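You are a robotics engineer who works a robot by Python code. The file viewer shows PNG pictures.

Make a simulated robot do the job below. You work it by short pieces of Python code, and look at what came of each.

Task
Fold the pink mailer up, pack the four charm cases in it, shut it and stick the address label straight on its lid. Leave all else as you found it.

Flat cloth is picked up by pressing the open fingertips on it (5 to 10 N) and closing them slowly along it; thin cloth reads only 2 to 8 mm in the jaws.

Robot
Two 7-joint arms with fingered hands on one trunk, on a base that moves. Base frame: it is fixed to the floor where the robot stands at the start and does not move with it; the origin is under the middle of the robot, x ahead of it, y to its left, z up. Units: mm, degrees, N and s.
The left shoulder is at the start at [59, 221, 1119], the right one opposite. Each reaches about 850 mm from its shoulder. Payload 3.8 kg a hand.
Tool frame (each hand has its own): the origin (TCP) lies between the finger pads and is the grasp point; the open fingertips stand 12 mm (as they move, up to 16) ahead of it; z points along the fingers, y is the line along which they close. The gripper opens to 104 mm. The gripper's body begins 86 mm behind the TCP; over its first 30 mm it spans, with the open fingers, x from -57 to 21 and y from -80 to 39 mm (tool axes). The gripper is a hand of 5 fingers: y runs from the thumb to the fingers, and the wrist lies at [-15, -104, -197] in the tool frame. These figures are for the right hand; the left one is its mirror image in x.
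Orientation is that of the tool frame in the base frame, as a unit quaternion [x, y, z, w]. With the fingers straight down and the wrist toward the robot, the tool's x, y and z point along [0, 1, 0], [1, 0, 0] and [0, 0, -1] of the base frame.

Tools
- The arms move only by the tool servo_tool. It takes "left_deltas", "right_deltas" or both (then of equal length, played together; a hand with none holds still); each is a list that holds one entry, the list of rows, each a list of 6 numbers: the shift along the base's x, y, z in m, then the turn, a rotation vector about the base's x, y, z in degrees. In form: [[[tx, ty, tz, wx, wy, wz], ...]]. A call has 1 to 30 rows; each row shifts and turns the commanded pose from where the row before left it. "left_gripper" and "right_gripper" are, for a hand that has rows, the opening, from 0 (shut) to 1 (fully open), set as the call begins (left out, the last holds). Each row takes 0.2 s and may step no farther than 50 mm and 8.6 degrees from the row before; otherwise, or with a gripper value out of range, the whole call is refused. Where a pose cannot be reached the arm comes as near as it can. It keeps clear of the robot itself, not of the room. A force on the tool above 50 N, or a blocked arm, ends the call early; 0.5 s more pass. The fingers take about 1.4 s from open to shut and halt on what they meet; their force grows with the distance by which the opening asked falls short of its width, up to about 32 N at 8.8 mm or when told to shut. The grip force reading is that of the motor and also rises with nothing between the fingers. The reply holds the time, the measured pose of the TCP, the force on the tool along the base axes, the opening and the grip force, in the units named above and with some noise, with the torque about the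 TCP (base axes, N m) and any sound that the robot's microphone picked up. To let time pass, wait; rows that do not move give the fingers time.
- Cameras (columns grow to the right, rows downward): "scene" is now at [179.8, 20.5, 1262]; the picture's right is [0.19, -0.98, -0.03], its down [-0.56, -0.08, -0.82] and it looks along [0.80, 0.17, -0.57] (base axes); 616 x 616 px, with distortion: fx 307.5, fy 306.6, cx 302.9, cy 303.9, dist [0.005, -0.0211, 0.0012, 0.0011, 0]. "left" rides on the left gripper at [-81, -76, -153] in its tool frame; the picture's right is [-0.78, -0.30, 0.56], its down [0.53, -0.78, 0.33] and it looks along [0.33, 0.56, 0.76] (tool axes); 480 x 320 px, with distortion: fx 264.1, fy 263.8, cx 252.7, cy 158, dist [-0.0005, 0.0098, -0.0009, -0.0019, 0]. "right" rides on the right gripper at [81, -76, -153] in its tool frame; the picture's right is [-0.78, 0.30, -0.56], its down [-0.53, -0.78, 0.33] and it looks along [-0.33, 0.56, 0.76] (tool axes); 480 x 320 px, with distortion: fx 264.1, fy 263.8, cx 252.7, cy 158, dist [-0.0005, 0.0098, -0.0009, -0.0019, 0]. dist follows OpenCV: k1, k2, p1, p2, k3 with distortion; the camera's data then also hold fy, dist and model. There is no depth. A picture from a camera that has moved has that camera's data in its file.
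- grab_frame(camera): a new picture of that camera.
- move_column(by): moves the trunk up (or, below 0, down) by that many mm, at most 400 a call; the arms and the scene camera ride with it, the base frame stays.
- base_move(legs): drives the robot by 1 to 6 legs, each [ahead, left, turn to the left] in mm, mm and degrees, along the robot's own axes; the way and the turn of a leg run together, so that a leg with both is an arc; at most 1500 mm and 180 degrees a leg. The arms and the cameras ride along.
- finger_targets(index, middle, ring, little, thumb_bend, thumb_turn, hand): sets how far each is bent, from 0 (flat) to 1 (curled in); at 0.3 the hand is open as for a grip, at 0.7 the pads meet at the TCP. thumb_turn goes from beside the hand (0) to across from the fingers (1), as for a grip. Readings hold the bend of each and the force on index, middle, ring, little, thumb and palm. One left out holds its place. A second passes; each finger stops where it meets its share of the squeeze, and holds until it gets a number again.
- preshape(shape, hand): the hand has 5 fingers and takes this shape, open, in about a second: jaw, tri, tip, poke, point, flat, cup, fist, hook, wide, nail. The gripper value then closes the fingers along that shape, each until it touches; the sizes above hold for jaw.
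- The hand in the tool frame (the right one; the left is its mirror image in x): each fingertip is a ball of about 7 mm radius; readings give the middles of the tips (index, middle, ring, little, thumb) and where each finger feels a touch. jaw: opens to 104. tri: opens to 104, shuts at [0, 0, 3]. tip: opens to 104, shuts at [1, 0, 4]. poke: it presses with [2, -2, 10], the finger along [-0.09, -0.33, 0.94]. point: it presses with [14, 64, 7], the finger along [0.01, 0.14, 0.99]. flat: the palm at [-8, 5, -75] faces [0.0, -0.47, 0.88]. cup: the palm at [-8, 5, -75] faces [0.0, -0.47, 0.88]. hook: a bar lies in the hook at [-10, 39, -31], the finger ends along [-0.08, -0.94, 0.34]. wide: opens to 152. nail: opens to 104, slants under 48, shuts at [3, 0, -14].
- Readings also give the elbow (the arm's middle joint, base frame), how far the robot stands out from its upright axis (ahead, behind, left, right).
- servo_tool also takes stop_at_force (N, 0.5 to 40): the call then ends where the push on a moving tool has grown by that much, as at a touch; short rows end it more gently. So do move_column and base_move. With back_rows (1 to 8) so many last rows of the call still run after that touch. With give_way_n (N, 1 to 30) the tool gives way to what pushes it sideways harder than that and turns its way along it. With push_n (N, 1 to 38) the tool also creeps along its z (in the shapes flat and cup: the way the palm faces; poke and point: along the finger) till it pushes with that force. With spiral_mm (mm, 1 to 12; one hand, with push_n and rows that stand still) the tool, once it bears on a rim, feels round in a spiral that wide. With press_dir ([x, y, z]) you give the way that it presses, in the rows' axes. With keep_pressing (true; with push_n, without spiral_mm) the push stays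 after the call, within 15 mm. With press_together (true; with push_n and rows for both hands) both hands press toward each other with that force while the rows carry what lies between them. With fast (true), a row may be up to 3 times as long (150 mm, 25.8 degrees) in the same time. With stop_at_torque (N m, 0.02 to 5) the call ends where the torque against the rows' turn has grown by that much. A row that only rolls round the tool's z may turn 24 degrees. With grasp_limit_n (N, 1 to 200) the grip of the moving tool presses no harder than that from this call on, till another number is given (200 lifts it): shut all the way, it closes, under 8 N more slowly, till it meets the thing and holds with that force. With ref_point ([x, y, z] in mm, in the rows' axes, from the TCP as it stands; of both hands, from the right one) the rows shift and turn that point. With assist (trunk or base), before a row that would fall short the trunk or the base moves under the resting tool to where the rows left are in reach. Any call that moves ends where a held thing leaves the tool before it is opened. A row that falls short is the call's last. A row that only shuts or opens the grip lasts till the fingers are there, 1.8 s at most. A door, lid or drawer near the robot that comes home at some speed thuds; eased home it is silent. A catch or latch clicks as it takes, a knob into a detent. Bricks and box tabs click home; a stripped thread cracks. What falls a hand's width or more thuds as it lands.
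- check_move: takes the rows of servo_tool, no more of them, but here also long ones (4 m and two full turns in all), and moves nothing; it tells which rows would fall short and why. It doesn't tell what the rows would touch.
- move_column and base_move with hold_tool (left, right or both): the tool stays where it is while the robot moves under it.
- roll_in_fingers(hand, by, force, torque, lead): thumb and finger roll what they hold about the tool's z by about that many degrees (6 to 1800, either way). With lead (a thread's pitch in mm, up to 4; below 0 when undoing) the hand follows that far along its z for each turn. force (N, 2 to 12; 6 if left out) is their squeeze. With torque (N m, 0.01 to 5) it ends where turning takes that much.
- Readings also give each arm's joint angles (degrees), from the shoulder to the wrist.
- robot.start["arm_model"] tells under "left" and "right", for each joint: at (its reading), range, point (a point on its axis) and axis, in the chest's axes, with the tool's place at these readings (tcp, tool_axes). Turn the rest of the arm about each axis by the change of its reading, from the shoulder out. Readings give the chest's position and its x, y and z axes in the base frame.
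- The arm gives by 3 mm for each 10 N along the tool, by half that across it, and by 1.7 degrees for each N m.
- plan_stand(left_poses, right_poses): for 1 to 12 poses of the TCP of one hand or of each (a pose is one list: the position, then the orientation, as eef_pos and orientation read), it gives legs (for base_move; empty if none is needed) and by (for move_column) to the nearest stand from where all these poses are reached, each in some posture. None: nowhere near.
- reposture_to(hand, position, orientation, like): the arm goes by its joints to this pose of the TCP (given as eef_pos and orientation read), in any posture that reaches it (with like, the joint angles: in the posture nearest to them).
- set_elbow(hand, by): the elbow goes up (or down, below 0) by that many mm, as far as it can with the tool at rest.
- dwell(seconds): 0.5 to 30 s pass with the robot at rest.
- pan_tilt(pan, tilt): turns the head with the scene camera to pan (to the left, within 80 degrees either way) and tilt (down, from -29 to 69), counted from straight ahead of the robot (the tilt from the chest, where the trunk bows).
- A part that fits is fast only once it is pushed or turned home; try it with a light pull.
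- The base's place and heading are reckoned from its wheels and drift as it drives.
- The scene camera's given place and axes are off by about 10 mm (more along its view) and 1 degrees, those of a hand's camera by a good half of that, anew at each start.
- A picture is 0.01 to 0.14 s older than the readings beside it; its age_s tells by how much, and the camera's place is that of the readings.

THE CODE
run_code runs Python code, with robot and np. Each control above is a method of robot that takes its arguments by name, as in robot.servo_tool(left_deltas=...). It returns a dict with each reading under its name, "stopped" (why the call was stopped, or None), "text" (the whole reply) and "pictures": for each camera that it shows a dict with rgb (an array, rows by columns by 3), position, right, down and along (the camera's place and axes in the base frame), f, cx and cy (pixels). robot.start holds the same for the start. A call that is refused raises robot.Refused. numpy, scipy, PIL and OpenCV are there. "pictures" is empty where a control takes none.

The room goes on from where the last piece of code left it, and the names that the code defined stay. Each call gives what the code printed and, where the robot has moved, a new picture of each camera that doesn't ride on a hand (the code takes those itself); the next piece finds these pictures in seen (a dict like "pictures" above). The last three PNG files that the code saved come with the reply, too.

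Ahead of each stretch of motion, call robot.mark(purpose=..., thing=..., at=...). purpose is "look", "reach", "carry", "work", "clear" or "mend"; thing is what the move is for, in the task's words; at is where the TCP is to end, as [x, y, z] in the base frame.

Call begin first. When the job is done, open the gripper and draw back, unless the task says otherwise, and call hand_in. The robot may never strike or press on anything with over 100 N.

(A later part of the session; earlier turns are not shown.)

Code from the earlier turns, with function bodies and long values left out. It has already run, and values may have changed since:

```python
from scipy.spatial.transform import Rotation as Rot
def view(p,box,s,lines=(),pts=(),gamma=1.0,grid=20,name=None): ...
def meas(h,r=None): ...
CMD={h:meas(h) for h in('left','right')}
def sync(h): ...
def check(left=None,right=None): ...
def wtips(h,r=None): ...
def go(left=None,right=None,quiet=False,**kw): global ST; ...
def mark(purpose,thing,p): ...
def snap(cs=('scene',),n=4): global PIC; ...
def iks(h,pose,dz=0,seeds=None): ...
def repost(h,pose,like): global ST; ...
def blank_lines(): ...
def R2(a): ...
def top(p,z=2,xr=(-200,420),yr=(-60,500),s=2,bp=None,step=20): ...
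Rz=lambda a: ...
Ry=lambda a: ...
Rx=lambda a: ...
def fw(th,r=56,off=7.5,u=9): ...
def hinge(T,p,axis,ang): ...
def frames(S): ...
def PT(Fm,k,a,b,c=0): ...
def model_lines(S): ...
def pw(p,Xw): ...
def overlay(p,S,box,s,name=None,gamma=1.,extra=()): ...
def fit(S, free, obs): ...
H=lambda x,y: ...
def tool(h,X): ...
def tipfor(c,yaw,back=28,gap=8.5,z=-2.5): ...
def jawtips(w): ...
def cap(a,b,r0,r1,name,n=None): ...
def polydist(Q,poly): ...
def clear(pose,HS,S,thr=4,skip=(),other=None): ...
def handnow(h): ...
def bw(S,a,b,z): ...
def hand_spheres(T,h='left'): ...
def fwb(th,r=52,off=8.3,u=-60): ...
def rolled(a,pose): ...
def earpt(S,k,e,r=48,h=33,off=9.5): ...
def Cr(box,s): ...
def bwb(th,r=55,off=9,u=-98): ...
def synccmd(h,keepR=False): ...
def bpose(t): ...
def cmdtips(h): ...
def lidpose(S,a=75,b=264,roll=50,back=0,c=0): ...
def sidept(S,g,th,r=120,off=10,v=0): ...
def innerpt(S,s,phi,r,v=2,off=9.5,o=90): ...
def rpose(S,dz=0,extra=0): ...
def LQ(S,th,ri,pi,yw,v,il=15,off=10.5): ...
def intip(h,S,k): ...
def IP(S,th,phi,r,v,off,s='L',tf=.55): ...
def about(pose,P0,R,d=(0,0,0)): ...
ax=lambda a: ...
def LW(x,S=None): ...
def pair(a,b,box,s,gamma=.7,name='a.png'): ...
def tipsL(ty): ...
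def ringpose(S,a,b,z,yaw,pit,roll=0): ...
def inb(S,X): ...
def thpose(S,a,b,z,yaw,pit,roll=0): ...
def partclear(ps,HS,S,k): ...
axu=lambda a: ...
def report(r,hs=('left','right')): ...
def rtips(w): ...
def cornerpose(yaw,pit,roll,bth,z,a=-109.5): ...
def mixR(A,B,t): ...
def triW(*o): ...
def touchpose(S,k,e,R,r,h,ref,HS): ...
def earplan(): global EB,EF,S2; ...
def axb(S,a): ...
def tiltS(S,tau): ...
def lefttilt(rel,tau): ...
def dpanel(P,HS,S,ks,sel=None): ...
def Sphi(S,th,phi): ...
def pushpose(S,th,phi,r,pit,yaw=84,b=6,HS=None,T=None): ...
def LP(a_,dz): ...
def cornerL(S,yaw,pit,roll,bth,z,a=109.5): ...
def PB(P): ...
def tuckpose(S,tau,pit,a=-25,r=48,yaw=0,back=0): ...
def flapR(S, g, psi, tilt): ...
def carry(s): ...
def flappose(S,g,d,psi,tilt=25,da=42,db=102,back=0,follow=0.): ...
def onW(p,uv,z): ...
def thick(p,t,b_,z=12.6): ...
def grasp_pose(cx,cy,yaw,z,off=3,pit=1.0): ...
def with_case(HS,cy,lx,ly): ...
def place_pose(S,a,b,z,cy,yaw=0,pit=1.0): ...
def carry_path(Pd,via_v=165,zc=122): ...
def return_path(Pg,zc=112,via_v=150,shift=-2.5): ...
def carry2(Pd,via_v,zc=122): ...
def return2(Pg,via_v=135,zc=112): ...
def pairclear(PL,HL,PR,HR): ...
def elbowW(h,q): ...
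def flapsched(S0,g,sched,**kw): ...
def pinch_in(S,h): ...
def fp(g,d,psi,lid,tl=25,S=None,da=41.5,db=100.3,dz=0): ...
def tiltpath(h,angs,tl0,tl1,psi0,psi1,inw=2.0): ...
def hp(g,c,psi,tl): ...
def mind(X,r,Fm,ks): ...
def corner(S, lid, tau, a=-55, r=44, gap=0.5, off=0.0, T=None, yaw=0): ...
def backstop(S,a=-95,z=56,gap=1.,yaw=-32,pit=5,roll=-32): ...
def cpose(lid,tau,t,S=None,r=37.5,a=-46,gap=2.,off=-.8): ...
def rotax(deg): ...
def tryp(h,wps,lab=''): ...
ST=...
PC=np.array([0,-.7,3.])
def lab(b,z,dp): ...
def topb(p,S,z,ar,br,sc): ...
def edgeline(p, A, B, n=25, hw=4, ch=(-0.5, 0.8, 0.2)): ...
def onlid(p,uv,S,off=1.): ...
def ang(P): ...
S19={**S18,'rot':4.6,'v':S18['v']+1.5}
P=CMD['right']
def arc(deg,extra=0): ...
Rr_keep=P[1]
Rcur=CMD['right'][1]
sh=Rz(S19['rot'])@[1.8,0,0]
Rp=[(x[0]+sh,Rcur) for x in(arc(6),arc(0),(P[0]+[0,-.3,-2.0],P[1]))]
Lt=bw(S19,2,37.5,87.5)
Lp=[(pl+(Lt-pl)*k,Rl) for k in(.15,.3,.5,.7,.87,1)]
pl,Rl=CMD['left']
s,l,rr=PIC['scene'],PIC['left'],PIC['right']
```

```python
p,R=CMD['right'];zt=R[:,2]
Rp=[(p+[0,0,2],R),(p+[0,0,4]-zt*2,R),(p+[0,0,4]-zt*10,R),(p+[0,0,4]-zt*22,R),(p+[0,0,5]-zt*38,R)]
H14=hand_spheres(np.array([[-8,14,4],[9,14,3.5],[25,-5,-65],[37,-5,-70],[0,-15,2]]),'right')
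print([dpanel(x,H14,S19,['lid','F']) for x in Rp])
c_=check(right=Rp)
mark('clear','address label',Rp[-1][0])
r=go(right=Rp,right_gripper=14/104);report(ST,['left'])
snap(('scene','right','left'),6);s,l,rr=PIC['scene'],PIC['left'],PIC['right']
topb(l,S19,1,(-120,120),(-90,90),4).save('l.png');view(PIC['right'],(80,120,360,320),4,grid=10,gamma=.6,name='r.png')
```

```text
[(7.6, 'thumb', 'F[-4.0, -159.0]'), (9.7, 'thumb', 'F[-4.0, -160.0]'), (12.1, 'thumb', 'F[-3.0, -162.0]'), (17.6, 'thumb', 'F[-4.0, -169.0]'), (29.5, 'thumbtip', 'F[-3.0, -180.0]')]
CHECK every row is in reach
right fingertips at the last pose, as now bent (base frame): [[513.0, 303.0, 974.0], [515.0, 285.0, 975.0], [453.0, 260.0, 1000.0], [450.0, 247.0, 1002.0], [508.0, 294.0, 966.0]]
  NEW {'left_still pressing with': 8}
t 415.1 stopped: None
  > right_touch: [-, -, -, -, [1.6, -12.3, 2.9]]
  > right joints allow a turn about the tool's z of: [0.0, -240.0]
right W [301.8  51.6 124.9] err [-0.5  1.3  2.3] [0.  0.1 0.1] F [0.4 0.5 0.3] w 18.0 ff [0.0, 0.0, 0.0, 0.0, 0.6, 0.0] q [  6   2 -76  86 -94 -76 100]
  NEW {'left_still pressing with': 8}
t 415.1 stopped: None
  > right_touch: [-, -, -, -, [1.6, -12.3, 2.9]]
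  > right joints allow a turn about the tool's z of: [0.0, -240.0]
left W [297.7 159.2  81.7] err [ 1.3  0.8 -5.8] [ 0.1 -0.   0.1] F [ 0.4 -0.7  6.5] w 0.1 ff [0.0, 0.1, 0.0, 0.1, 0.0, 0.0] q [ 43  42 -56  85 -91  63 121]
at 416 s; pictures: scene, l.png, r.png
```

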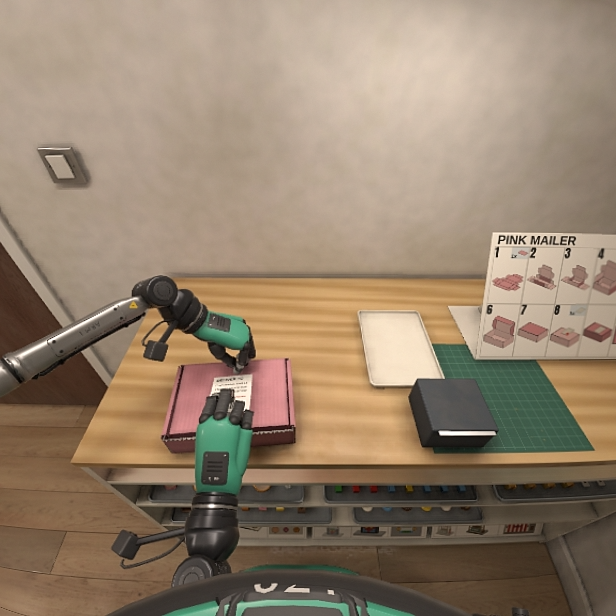

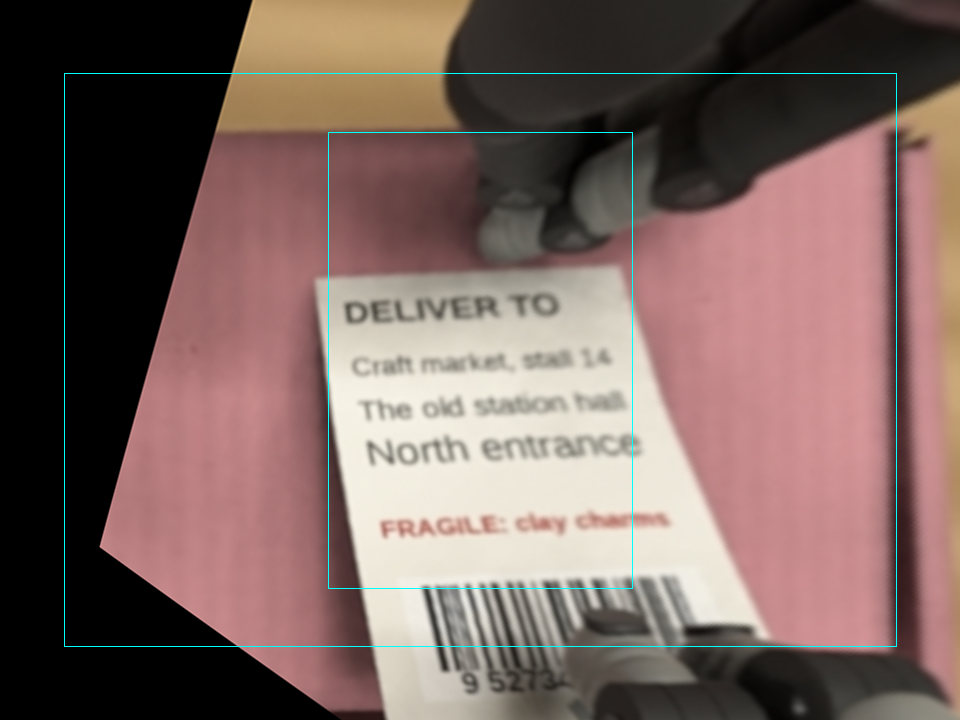

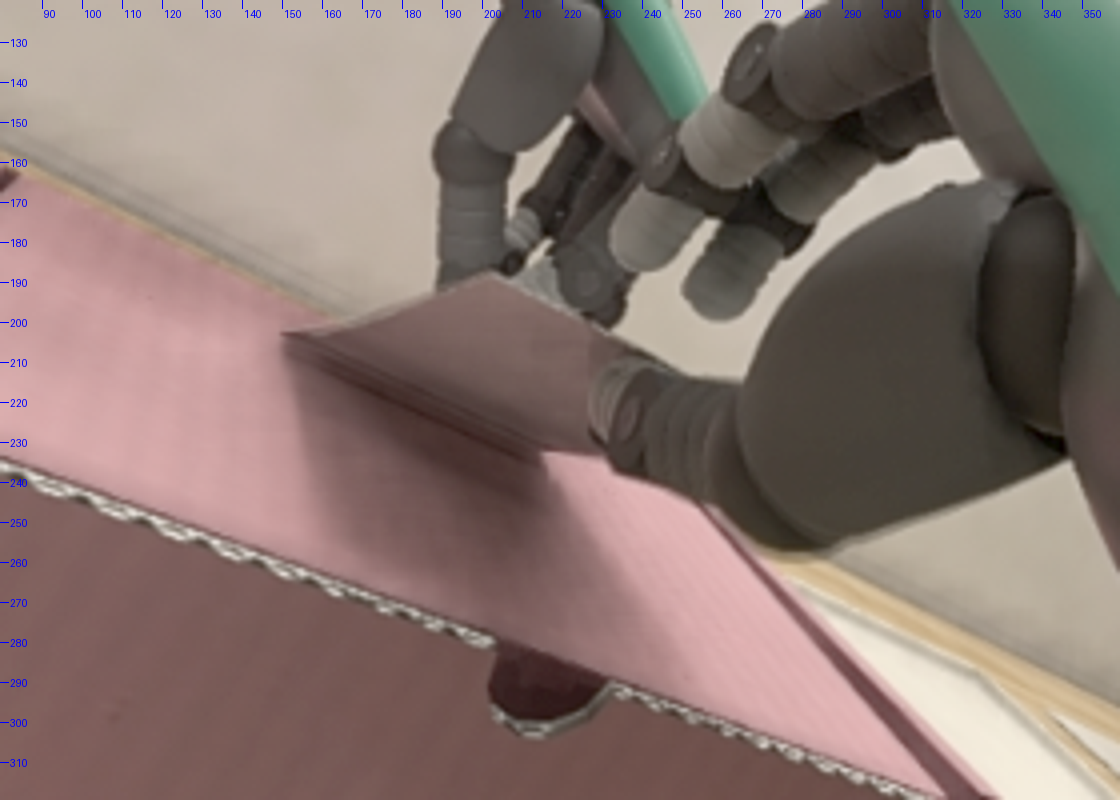

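```python
view(PIC['left'],(200,20,480,320),4,grid=10,name='l.png');view(PIC['right'],(135,165,275,255),8,grid=10,gamma=.6,name='r.png');view(PIC['scene'],(150,335,310,462),6,grid=10,name='s.png')
print(ST['text'])
```

```text
t: 415.1
left_eef_pos: [615.9, 312.6, 931.7]
left_orientation: [0.994, 0.111, 0.0, 0.002]
left_contact_force: [-0.6, -0.5, 6.5]
left_still pressing with: 8
left_torque: [-0.02, -0.03, -0.01]
left_width: 0.1
left_grasp_force: 28.0
left_shape: jaw
left_bend: [0.71, 0.71, 0.71, 0.71, 0.73, 1.0]
left_finger forces: [0.0, 0.1, 0.0, 0.1, 0.0, 0.0]
left_fingertips: [[-7.5, -0.3, 3.1], [11.2, 2.1, 3.1], [27.1, 4.0, 0.4], [41.5, 6.2, -11.9], [1.3, 3.3, 0.2]]
left_joint angles: [43.4, 42.2, -56.5, 85.1, -91.1, 63.3, 120.7]
left_elbow: [307.8, 542.7, 1169.8]
right_eef_pos: [509.7, 294.7, 974.9]
right_orientation: [0.575, 0.643, 0.392, 0.319]
right_contact_force: [0.5, -0.3, 0.3]
right_torque: [-0.03, -0.02, 0.0]
right_width: 18.0
right_grasp_force: 0.0
right_shape: tri
right_bend: [0.65, 0.65, 0.96, 0.98, 0.62, 1.0]
right_finger forces: [0.0, 0.0, 0.0, 0.0, 0.6, 0.0]
right_fingertips: [[8.4, 14.0, 3.5], [-9.1, 13.1, 3.2], [-25.6, -7.0, -57.0], [-37.2, -6.7, -64.5], [0.0, -18.3, 2.7]]
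right_touch: [-, -, -, -, [1.6, -12.3, 2.9]]
right_joint angles: [5.8, 2.3, -76.4, 85.5, -93.6, -76.5, 99.8]
right_elbow: [249.0, -66.7, 1039.4]
right joints allow a turn about the tool's z of: [0.0, -240.0]
trunk travel left (down, up): [-401.0, 56.0]
robot x, y, heading: [171.9, 124.3, 7.2]
stands out: [526.0, 361.0, 478.0, 330.0]
chest position: [147.0, 122.1, 1331.1]
chest axes: [[0.9921, 0.1254, -0.009], [-0.1254, 0.9921, 0.0], [0.0089, 0.0011, 1.0]]
head pan, tilt: [0.1, 42.1]
at 416 s; pictures: l.png, r.png, s.png
```

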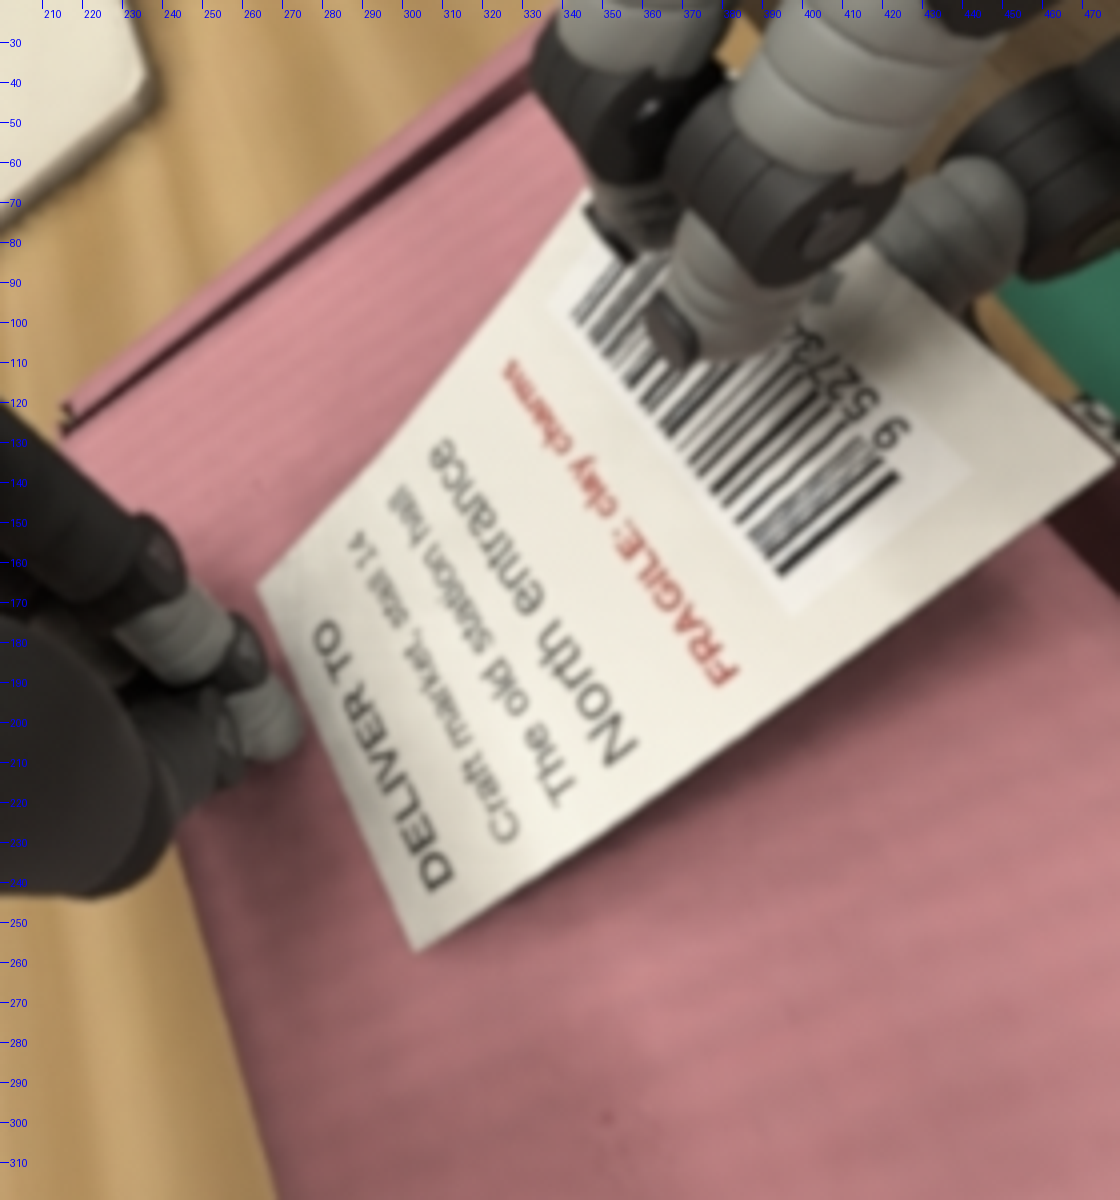

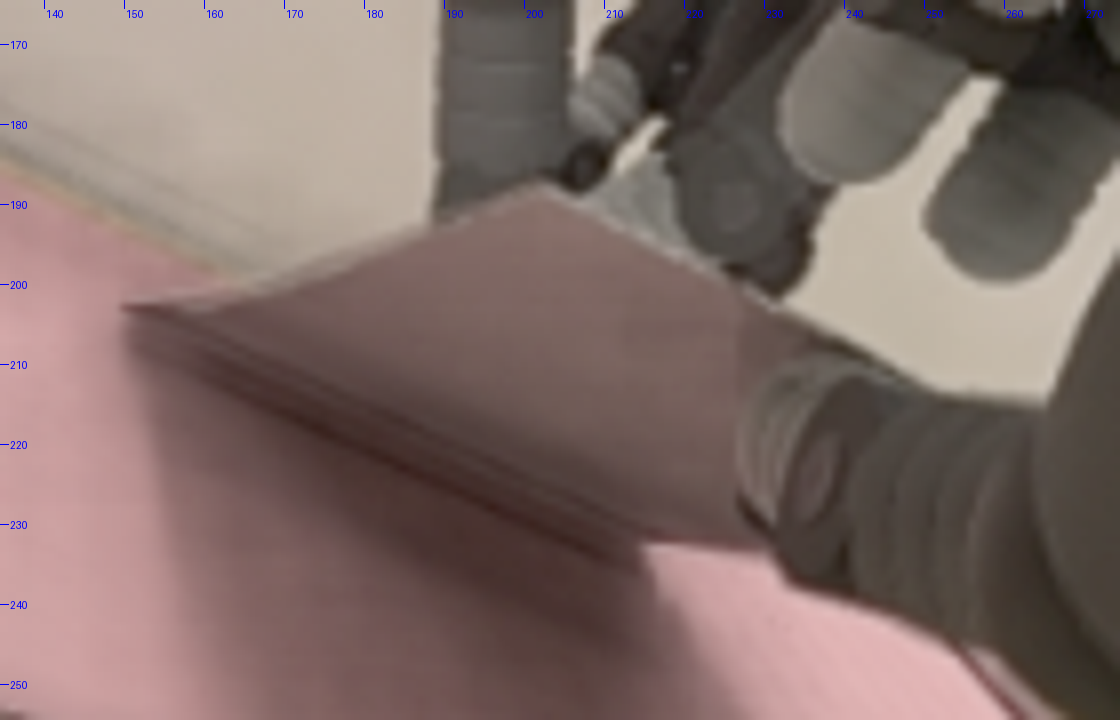

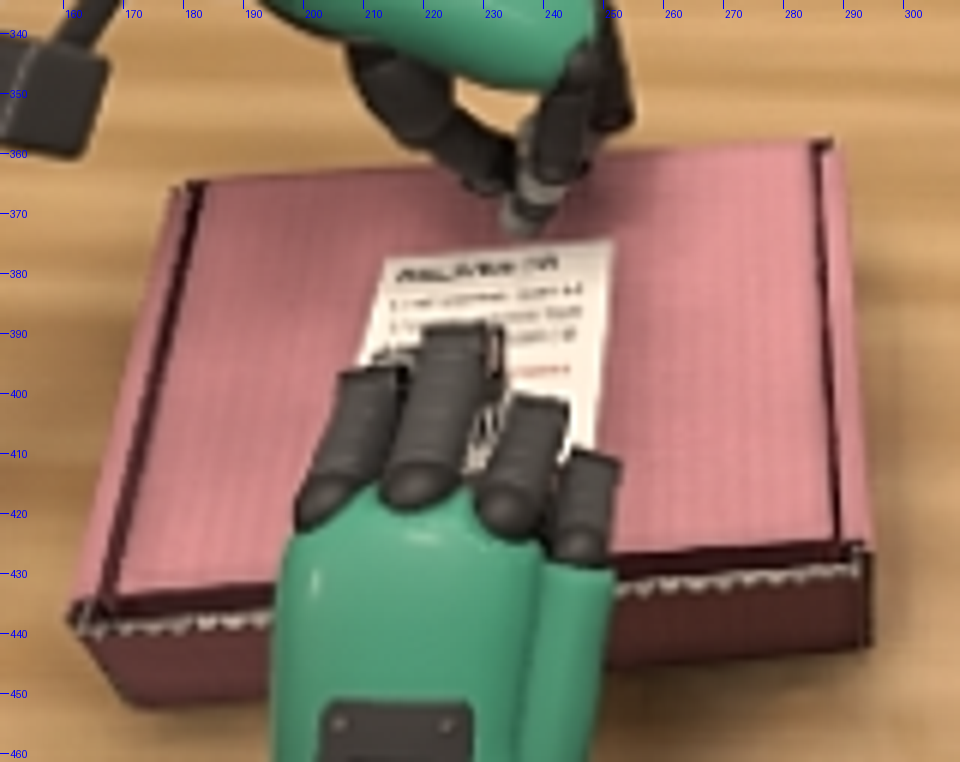

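```python
obs=[(s,'F',112.5,-142.5,292.5,429.2),(s,'F',-112.5,-142.5,162.7,439.3),(s,'floor',115.5,-74,294.7,441.8),(s,'floor',-115.5,-74,171,451.8),(s,'B',112.5,141.5,288,358.2),
 (s,'lid',-104,285,168.5,433.7),(s,'lid',104,285,288.5,424.3),(s,'lid',-104,141.5,183.3,364.8),(s,'lid',104,141.5,285,358.2),(l,'lid',104,141.5,215,128.5)]
S20=fit(S19,['u','v','rot','lid','F'],obs)
Q={}
for k,v in {'NearL':[(l,480,134),(rr,202,187.3)],'FarL':[(l,303,257.3),(rr,149.5,202.7),(s,213.7,377)],'FarR':[(l,263.7,165.5),(s,251.5,374.3)]}.items():
    X,e=triW(*v);Q[k]=X;print(k,inb(S20,X).round(1),e,'tool',((X-meas('right')[0])@meas('right')[1]).round(1))
print(np.linalg.norm(Q['NearL']-Q['FarL']),inb(S20,wtips('right')).round(1),inb(S20,wtips('left')).round(1))
```

```text
rms 0.79 {'u': 296.5, 'v': 104.9, 'rot': 4.9, 'lid': 95.5, 'F': 84.9}
NearL [[-36.7 -62.  114.6]] [1.1, 1.1] tool [ 36.3 -14.5  -4.9]
FarL [[-39.7  41.8  68.1]] [1.1, 1.1, 0.2] tool [ 45.6  -4.9 108.1]
FarR [[36.5 43.  68.5]] [1.2, 1.2] tool [-30.1   1.7 112.7]
113.81607970757031 [[  -6.4  -43.1  134.2]
 [  10.9  -45.2  132.9]
 [  22.8 -108.7  144.1]
 [  34.1 -116.   147.6]
 [  -0.5  -60.1  106.1]] [[ 5.7 46.5 77.1]
 [ 7.9 65.2 77.1]
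 [ 9.7 81.1 79.8]
 [11.8 95.5 92.1]
 [ 9.2 55.3 80. ]]
at 416 s; pictures: none, as the robot has not moved
```

```python
synccmd('left',True)
pl,Rl=CMD['left'];p,R=CMD['right'];yt=R[:,1]
Lt=bw(S20,-4,52,122)
Lp=[(pl+[0,0,5],Rl),(pl+[0,0,13],Rl),(pl+(Lt-pl)*.65,Rl),(Lt,Rl),(Lt,Rl)]
Rp=[(p-yt*k+R[:,2]*k*.25,R) for k in(1,3,5,6,6)]
mark('mend','address label',Rp[-1][0])
r=go(left=Lp,right=Rp,right_gripper=0,left_gripper=0,grasp_limit_n=12)
print(ST['right_fingertips'],ST['right_grasp_force'],ST['left_fingertips'])
snap(('scene','right','left'),6);s,l,rr=PIC['scene'],PIC['left'],PIC['right']
view(PIC['left'],(200,0,480,300),4,grid=10,name='l.png');view(PIC['right'],(120,150,280,270),7,grid=10,gamma=.6,name='r.png')
```

```text
left cmd-meas [-1.  -0.  -3.7] resid 1.6
t 417.9 stopped: None
  > right_touch: [[8.6, -2.5, 2.3], [-8.5, -1.2, 2.2], -, -, [0.7, -2.4, 1.8]]
  > left joints allow a turn about the tool's z of: [320.0, -30.0]
  > right joints allow a turn about the tool's z of: [0.0, -240.0]
left W [287.6 154.7 123. ] err [-0.5 -1.7  1. ] [0. 0. 0.] F [ 0.1  0.3 -0.2] w 0.1 ff [0.0, 0.0, 0.1, 0.0, 0.0, 0.1] q [ 45  46 -55  91 -90  67 124]
right W [301.2  49.8 116.9] err [-0.9  1.1  0.2] [-0.1  0.1 -0. ] F [-0.4 -0.2  0.8] w 2.7 ff [4.5, 3.6, 0.1, 0.0, 6.7, 0.0] q [  6   2 -77  84 -94 -77 101]
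[[7.8, 2.9, 2.8], [-8.1, 4.4, 2.6], [-24.9, -6.8, -60.3], [-35.8, -7.3, -66.1], [1.1, -8.1, 0.5]] 11.8 [[-6.0, 0.9, 2.9], [12.5, 4.0, 3.4], [27.1, 4.0, 0.4], [41.5, 6.2, -11.9], [3.1, 2.2, -0.3]]
at 418 s; pictures: scene, l.png, r.png
```

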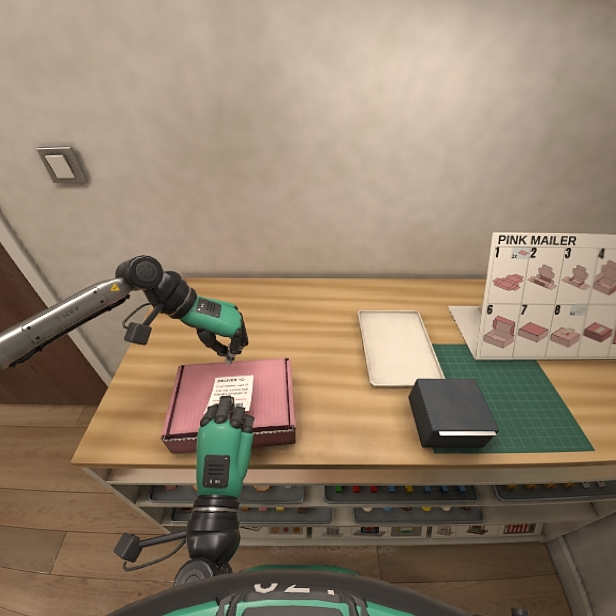

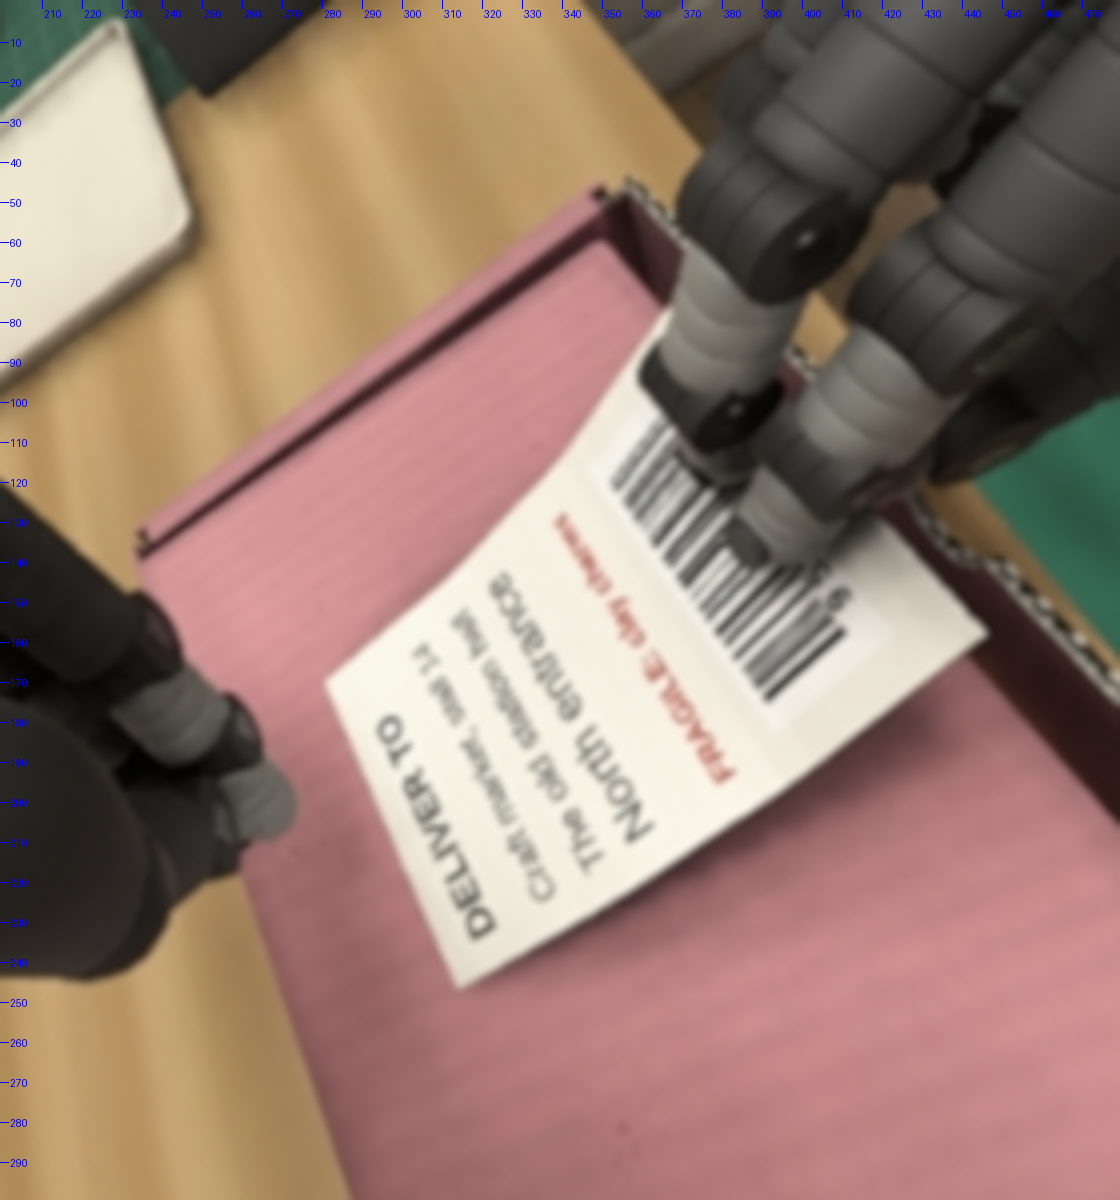

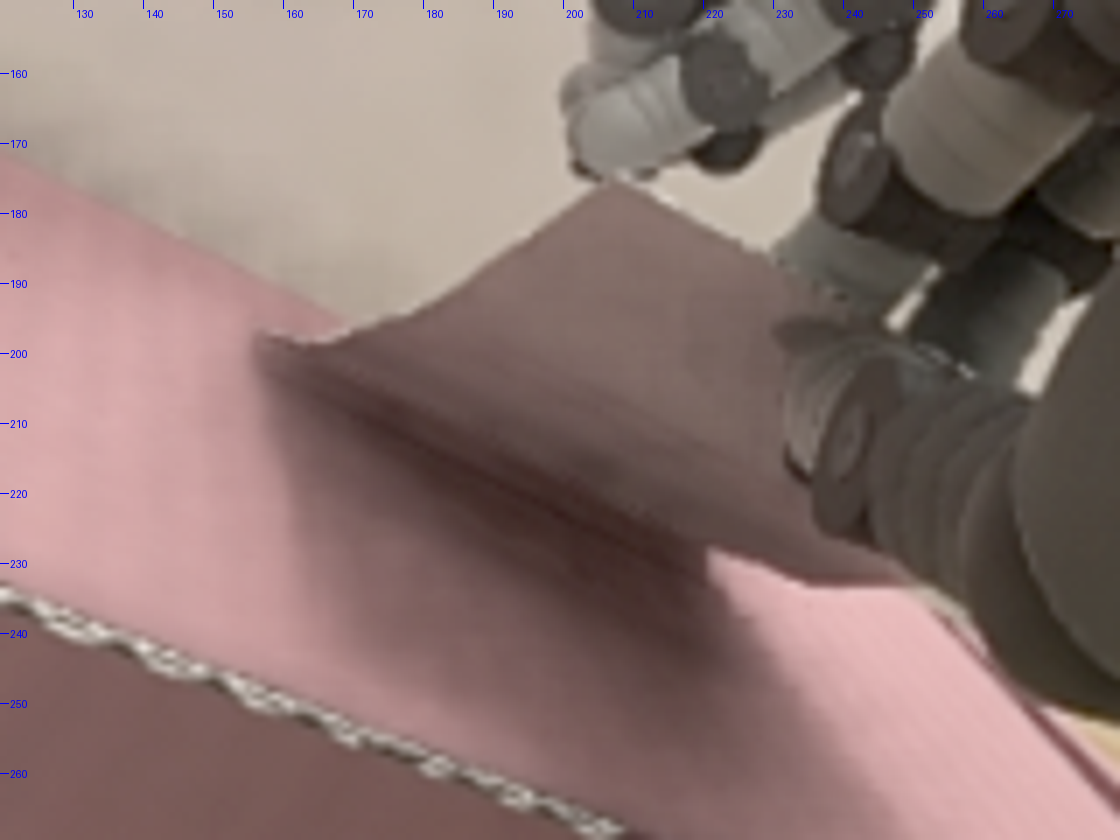

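```python
p,R=CMD['right'];PC=np.array([0,-1.8,2.2]);RB=Rz(S20['rot']);c0=p+R@PC;print(inb(S20,c0).round(1),inb(S20,meas('right')[0]+meas('right')[1]@PC).round(1))
a0=inb(S20,c0)[0,0]
def lab2(b,z,dp,da=0,Rf=np.eye(3),R=R):
    Rn=Rf@RB@Rx(dp)@RB.T@R;return (bw(S20,a0+da,b,z+1.5)-Rn@PC,Rn)
Rp=[lab2(-55,121,4),lab2(-50,128,9),lab2(-42,133,13),lab2(-34,134.5,16),lab2(-30,134,16)]
Hn=handnow('right');print([pairclear(CMD['left'],handnow('left'),x,Hn)[0] for x in Rp])
c_=check(right=Rp)
if 'every row' in c_['text']:
    mark('carry','address label',lab2(-40,95,0)[0])
    r=go(right=Rp,right_gripper=0)
    snap(('scene','right','left'),6);s,l,rr=PIC['scene'],PIC['left'],PIC['right']
    view(PIC['left'],(200,0,480,300),4,grid=10,name='l.png');view(PIC['right'],(110,150,280,290),6,grid=10,gamma=.6,name='r.png');view(PIC['scene'],(150,335,310,462),6,grid=10,name='s.png')
```

```text
[[  0.7 -55.4 112.5]] [[-1.000e-01 -5.430e+01  1.128e+02]]
[82.5, 77.6, 69.6, 61.8, 57.9]
CHECK every row is in reach
right fingertips at the last pose, as now bent (base frame): [[534.0, 308.0, 989.0], [536.0, 292.0, 991.0], [475.0, 265.0, 993.0], [471.0, 253.0, 994.0], [531.0, 301.0, 980.0]]
t 419.3 stopped: None
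  > right_touch: [[8.3, -3.1, 2.8], [-9.5, -2.1, 1.8], -, -, [1.6, -2.2, 2.1]]
  > right joints allow a turn about the tool's z of: [20.0, -230.0]
right W [300.5  72.9 138.1] err [ 0.6 -0.4  0.3] [0.  0.3 0. ] F [-0.2  0.5 -1. ] w 1.8 ff [4.9, 4.0, 0.0, 0.0, 8.2, 0.0] q [  12   -1  -79   71 -105  -84  114]
at 419 s; pictures: scene, l.png, r.png, s.png
```

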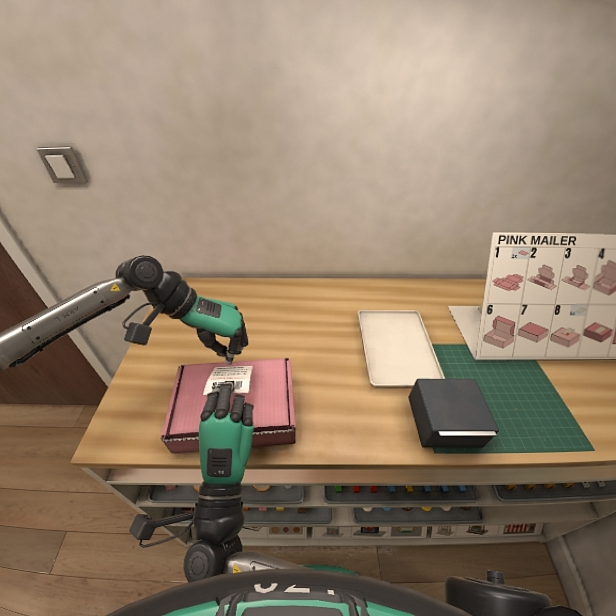

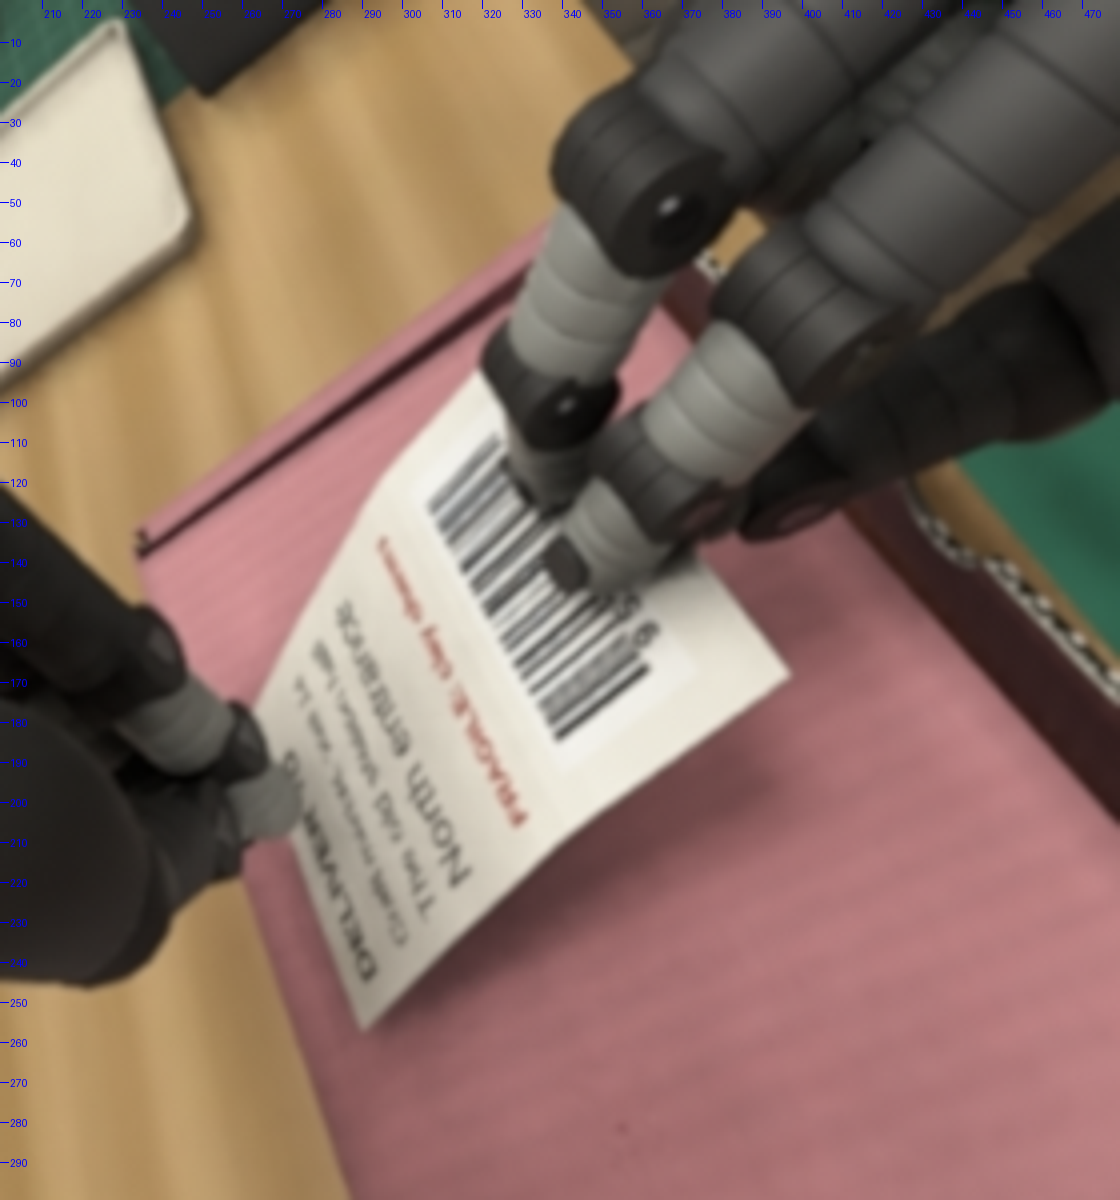

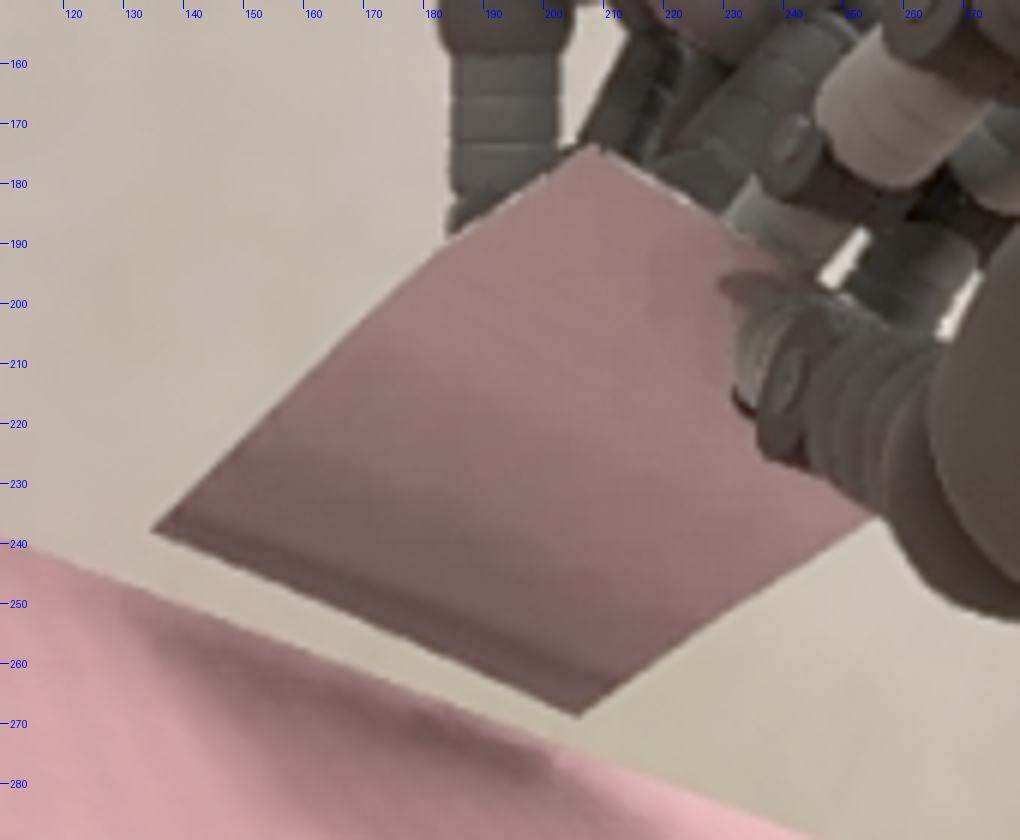

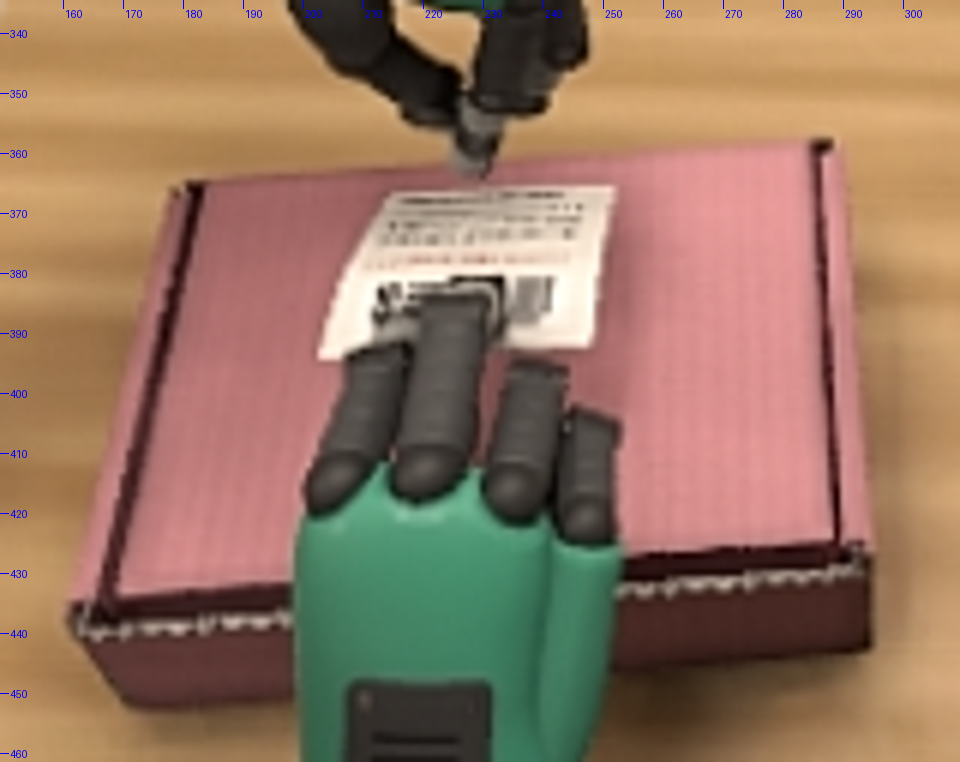

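```python
LB={}
for k,v in {'FarL':[(l,290.5,257.5),(rr,134.3,237.7),(s,214.3,366.5)],'FarR':[(rr,205.7,269),(s,252.3,365.3)],'NearL':[(l,397.5,168),(rr,208.3,173.3),(s,202.3,394.3)],'KinkL':[(l,340,210),(rr,182,191.5)]}.items():
    X,e=triW(*v);LB[k]=X;print(k,inb(S20,X).round(1),e,[inb(S20,triW(v[i],v[j])[0])[0].round(1).tolist() for i in range(len(v)) for j in range(i)])
print('NearR',inb(S20,onW(s,(248,392),LB['NearL'][2]-1.5)).round(1))
cm=meas('right')[0]+meas('right')[1]@PC;print('pinch',inb(S20,cm).round(1),inb(S20,CMD['right'][0]+CMD['right'][1]@PC).round(1))
# lid edges in this left picture
for k,(A,B) in {'lid back':((285,293),(263,228)),'lid front':((412,130),(477,203)),'lid right':((241,135),(325,75))}.items():
    print(k,ang(onlid(l,edgeline(l,A,B,hw=3,ch=(-.5,.8,.2) if 'back' in k else (.5,.3,.2)),S20)))
```

```text
FarL [[-39.4  60.1  78.9]] [0.3, 1.0, 0.8] [[-39.8, 59.8, 79.2], [-38.8, 60.4, 78.0], [-39.5, 60.3, 78.8]]
FarR [[36.7 60.3 75.2]] [1.5, 1.5] [[36.7, 60.3, 75.2]]
NearL [[-36.9 -36.6 136.8]] [0.7, 1.0, 1.1] [[-37.2, -35.7, 137.7], [-36.2, -36.4, 135.3], [-37.1, -37.4, 136.8]]
KinkL [[-37.7   0.8 124.6]] [0.2, 0.2] [[-37.7, 0.8, 124.6]]
NearR [[ 40.  -38.6 135.3]]
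pinch [[  1.3 -30.5 134.3]] [[  0.7 -30.  134. ]]
lid back (0.39, [-32.7, 73.7], 0.06)
lid front (0.49, [-23.7, -70.7], 0.03)
lid right (0.83, [103.3, 5.5], 0.08)
at 419 s; pictures: none, as the robot has not moved
```

```python
p,R=CMD['right'];a0=inb(S20,p+R@PC)[0,0]
Rf=RB@Rz(.5)@Ry(-2.6)@RB.T
def lab3(b,z,dp):
    Rn=RB@Rx(-dp)@RB.T@Rf@R;return (bw(S20,a0-1,b,z+1.5)-Rn@PC,Rn)
Rp=[lab3(-28.3,130,0),lab3(-27.7,126,0),lab3(-31.5,120,2),lab3(-35,113,5),lab3(-37.3,106,9),lab3(-38.3,100,13),lab3(-39,95.5,16)]
pl,Rl=CMD['left'];Lt=bw(S20,-3,39,89)
Lp=[(pl+(Lt-pl)*k,Rl) for k in(0.02,.05,.15,.35,.6,.85,1)]
print([pairclear(a,handnow('left'),b,Hn)[0] for a,b in zip(Lp,Rp)],dpanel(Rp[-1],Hn,S20,['lid','F']))
c_=check(left=Lp,right=Rp)
if 'every row' in c_['text']:
    r=go(left=Lp,right=Rp,right_gripper=0,left_gripper=0)
    snap(('scene','right','left'),8);s,l,rr=PIC['scene'],PIC['left'],PIC['right']
    topb(l,S20,1,(-120,120),(-90,90),4).save('l.png');view(PIC['right'],(80,120,360,320),4,grid=10,gamma=.6,name='r.png')
    print(inb(S20,wtips('left')).round(1))
```

```text
[56.1, 55.3, 57.8, 58.5, 57.1, 54.2, 51.8] (9.3, 'thumb', 'F[-5.0, -161.0]')
CHECK every row is in reach
left fingertips at the last pose, as now bent (base frame): [[593.0, 317.0, 936.0], [611.0, 318.0, 935.0], [626.0, 320.0, 939.0], [641.0, 321.0, 950.0], [601.0, 317.0, 939.0]]
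right fingertips at the last pose, as now bent (base frame): [[525.0, 307.0, 950.0], [529.0, 290.0, 951.0], [468.0, 265.0, 977.0], [465.0, 252.0, 979.0], [520.0, 298.0, 942.0]]
t 421.2 stopped: None
  > right_touch: [[8.5, -2.0, 2.7], [-10.2, -2.0, 2.4], -, -, [1.0, -3.3, 3.2]]
  > left joints allow a turn about the tool's z of: [320.0, -30.0]
  > right joints allow a turn about the tool's z of: [10.0, -230.0]
left W [290.  143.6  87.7] err [-0.1  0.1 -1.3] [0. 0. 0.] F [0.3 0.2 0.7] w 0.1 ff [0.0, 0.0, 0.0, 0.1, 0.1, 0.0] q [ 42  46 -56  90 -91  63 123]
right W [301.   63.5 100. ] err [ 1.4 -1.5  0.4] [-0.   0.1 -0.1] F [-1.2 -0.7 -1.5] w 0.2 ff [5.5, 3.7, 0.0, 0.1, 8.6, 0.0] q [  7   2 -76  80 -94 -75 102]
[[-3.  32.9 83.8]
 [ 0.1 50.7 82.3]
 [ 0.8 66.2 85.7]
 [ 2.8 80.6 98. ]
 [-1.2 41.  86.3]]
at 421 s; pictures: scene, l.png, r.png
```

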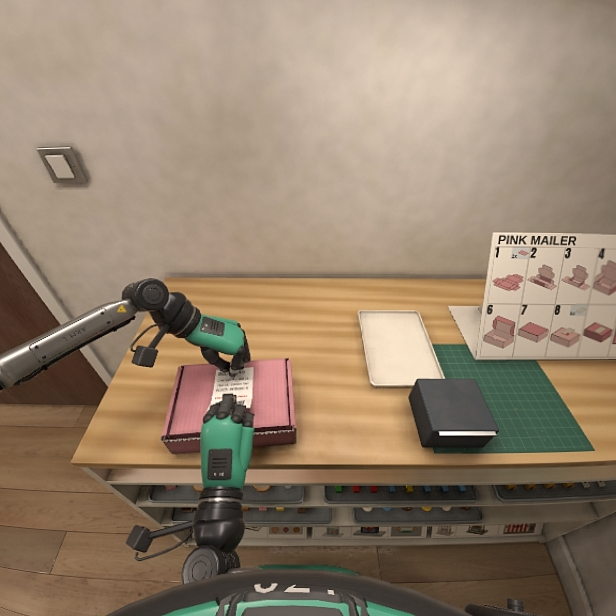

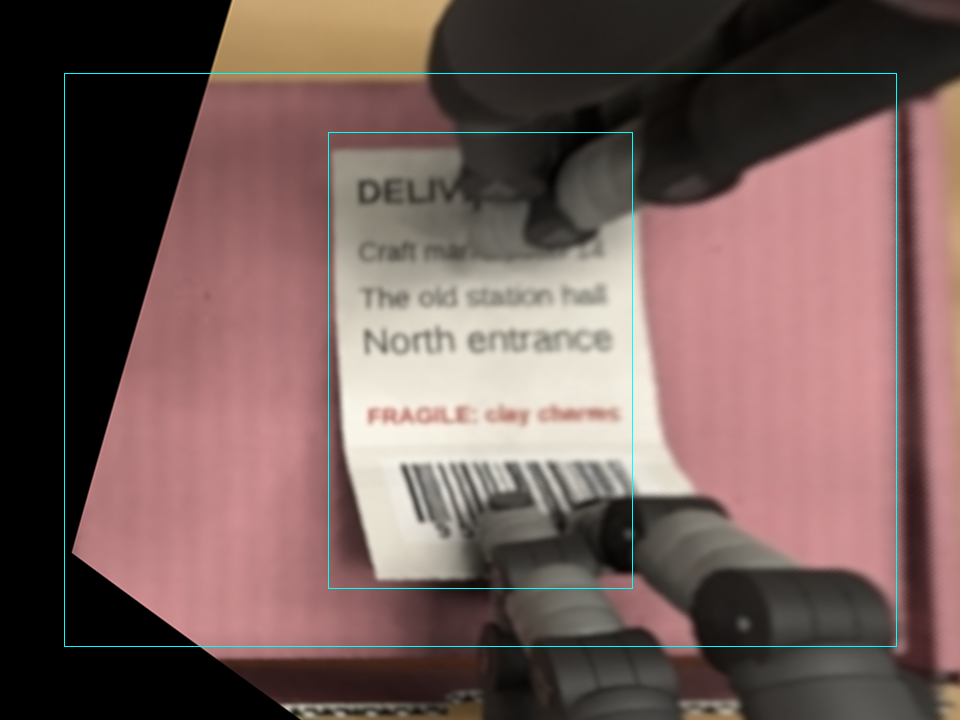

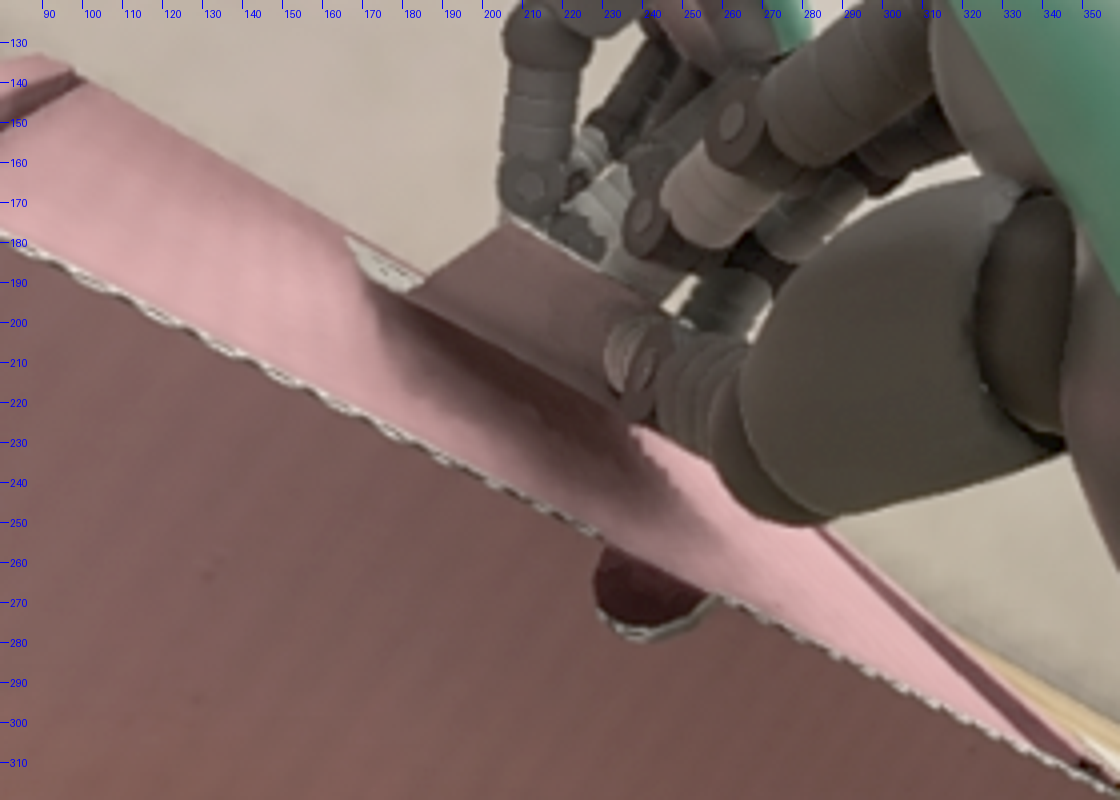

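```python
pl,Rl=CMD['left']
mark('work','address label',pl+[0,0,-7])
r=go(left=[(pl,Rl)]*6,push_n=10,keep_pressing=True)
print(ST['left_fingertips'],inb(S20,wtips('left')).round(1),ST.get('heard'))
snap(('scene','right','left'),8);s,l,rr=PIC['scene'],PIC['left'],PIC['right']
topb(l,S20,1,(-120,120),(-90,90),4).save('l.png');view(PIC['right'],(80,120,360,320),4,grid=10,gamma=.6,name='r.png')
```

```text
NEW {'left_still pressing with': 10}
t 422.9 stopped: None
  > left_mean force: [-0.51, -0.17, 6.88]
  > right_mean force: [0.33, 0.02, -0.13]
  > right_touch: [[9.8, -3.4, 2.8], [-9.0, -1.7, 2.3], -, -, [0.8, -3.5, 2.3]]
  > left joints allow a turn about the tool's z of: [320.0, -30.0]
left W [290.6 143.5  81.8] err [ 0.5 -0.  -7.2] [ 0.3 -0.1  0. ] F [ 1.   0.4 10.4] w 0.1 ff [0.1, 0.0, 0.0, 0.0, 0.1, 0.1] q [ 42  45 -56  89 -91  62 122]
[[-6.8, 0.4, 2.8], [11.0, 3.2, 3.4], [27.1, 4.0, 0.4], [41.5, 6.2, -11.9], [1.9, 1.9, -0.1]] [[-2.1 32.1 77.5]
 [ 0.7 50.  77. ]
 [ 1.4 66.1 80. ]
 [ 3.4 80.4 92.4]
 [-0.6 40.8 80.4]] None
at 423 s; pictures: scene, l.png, r.png
```

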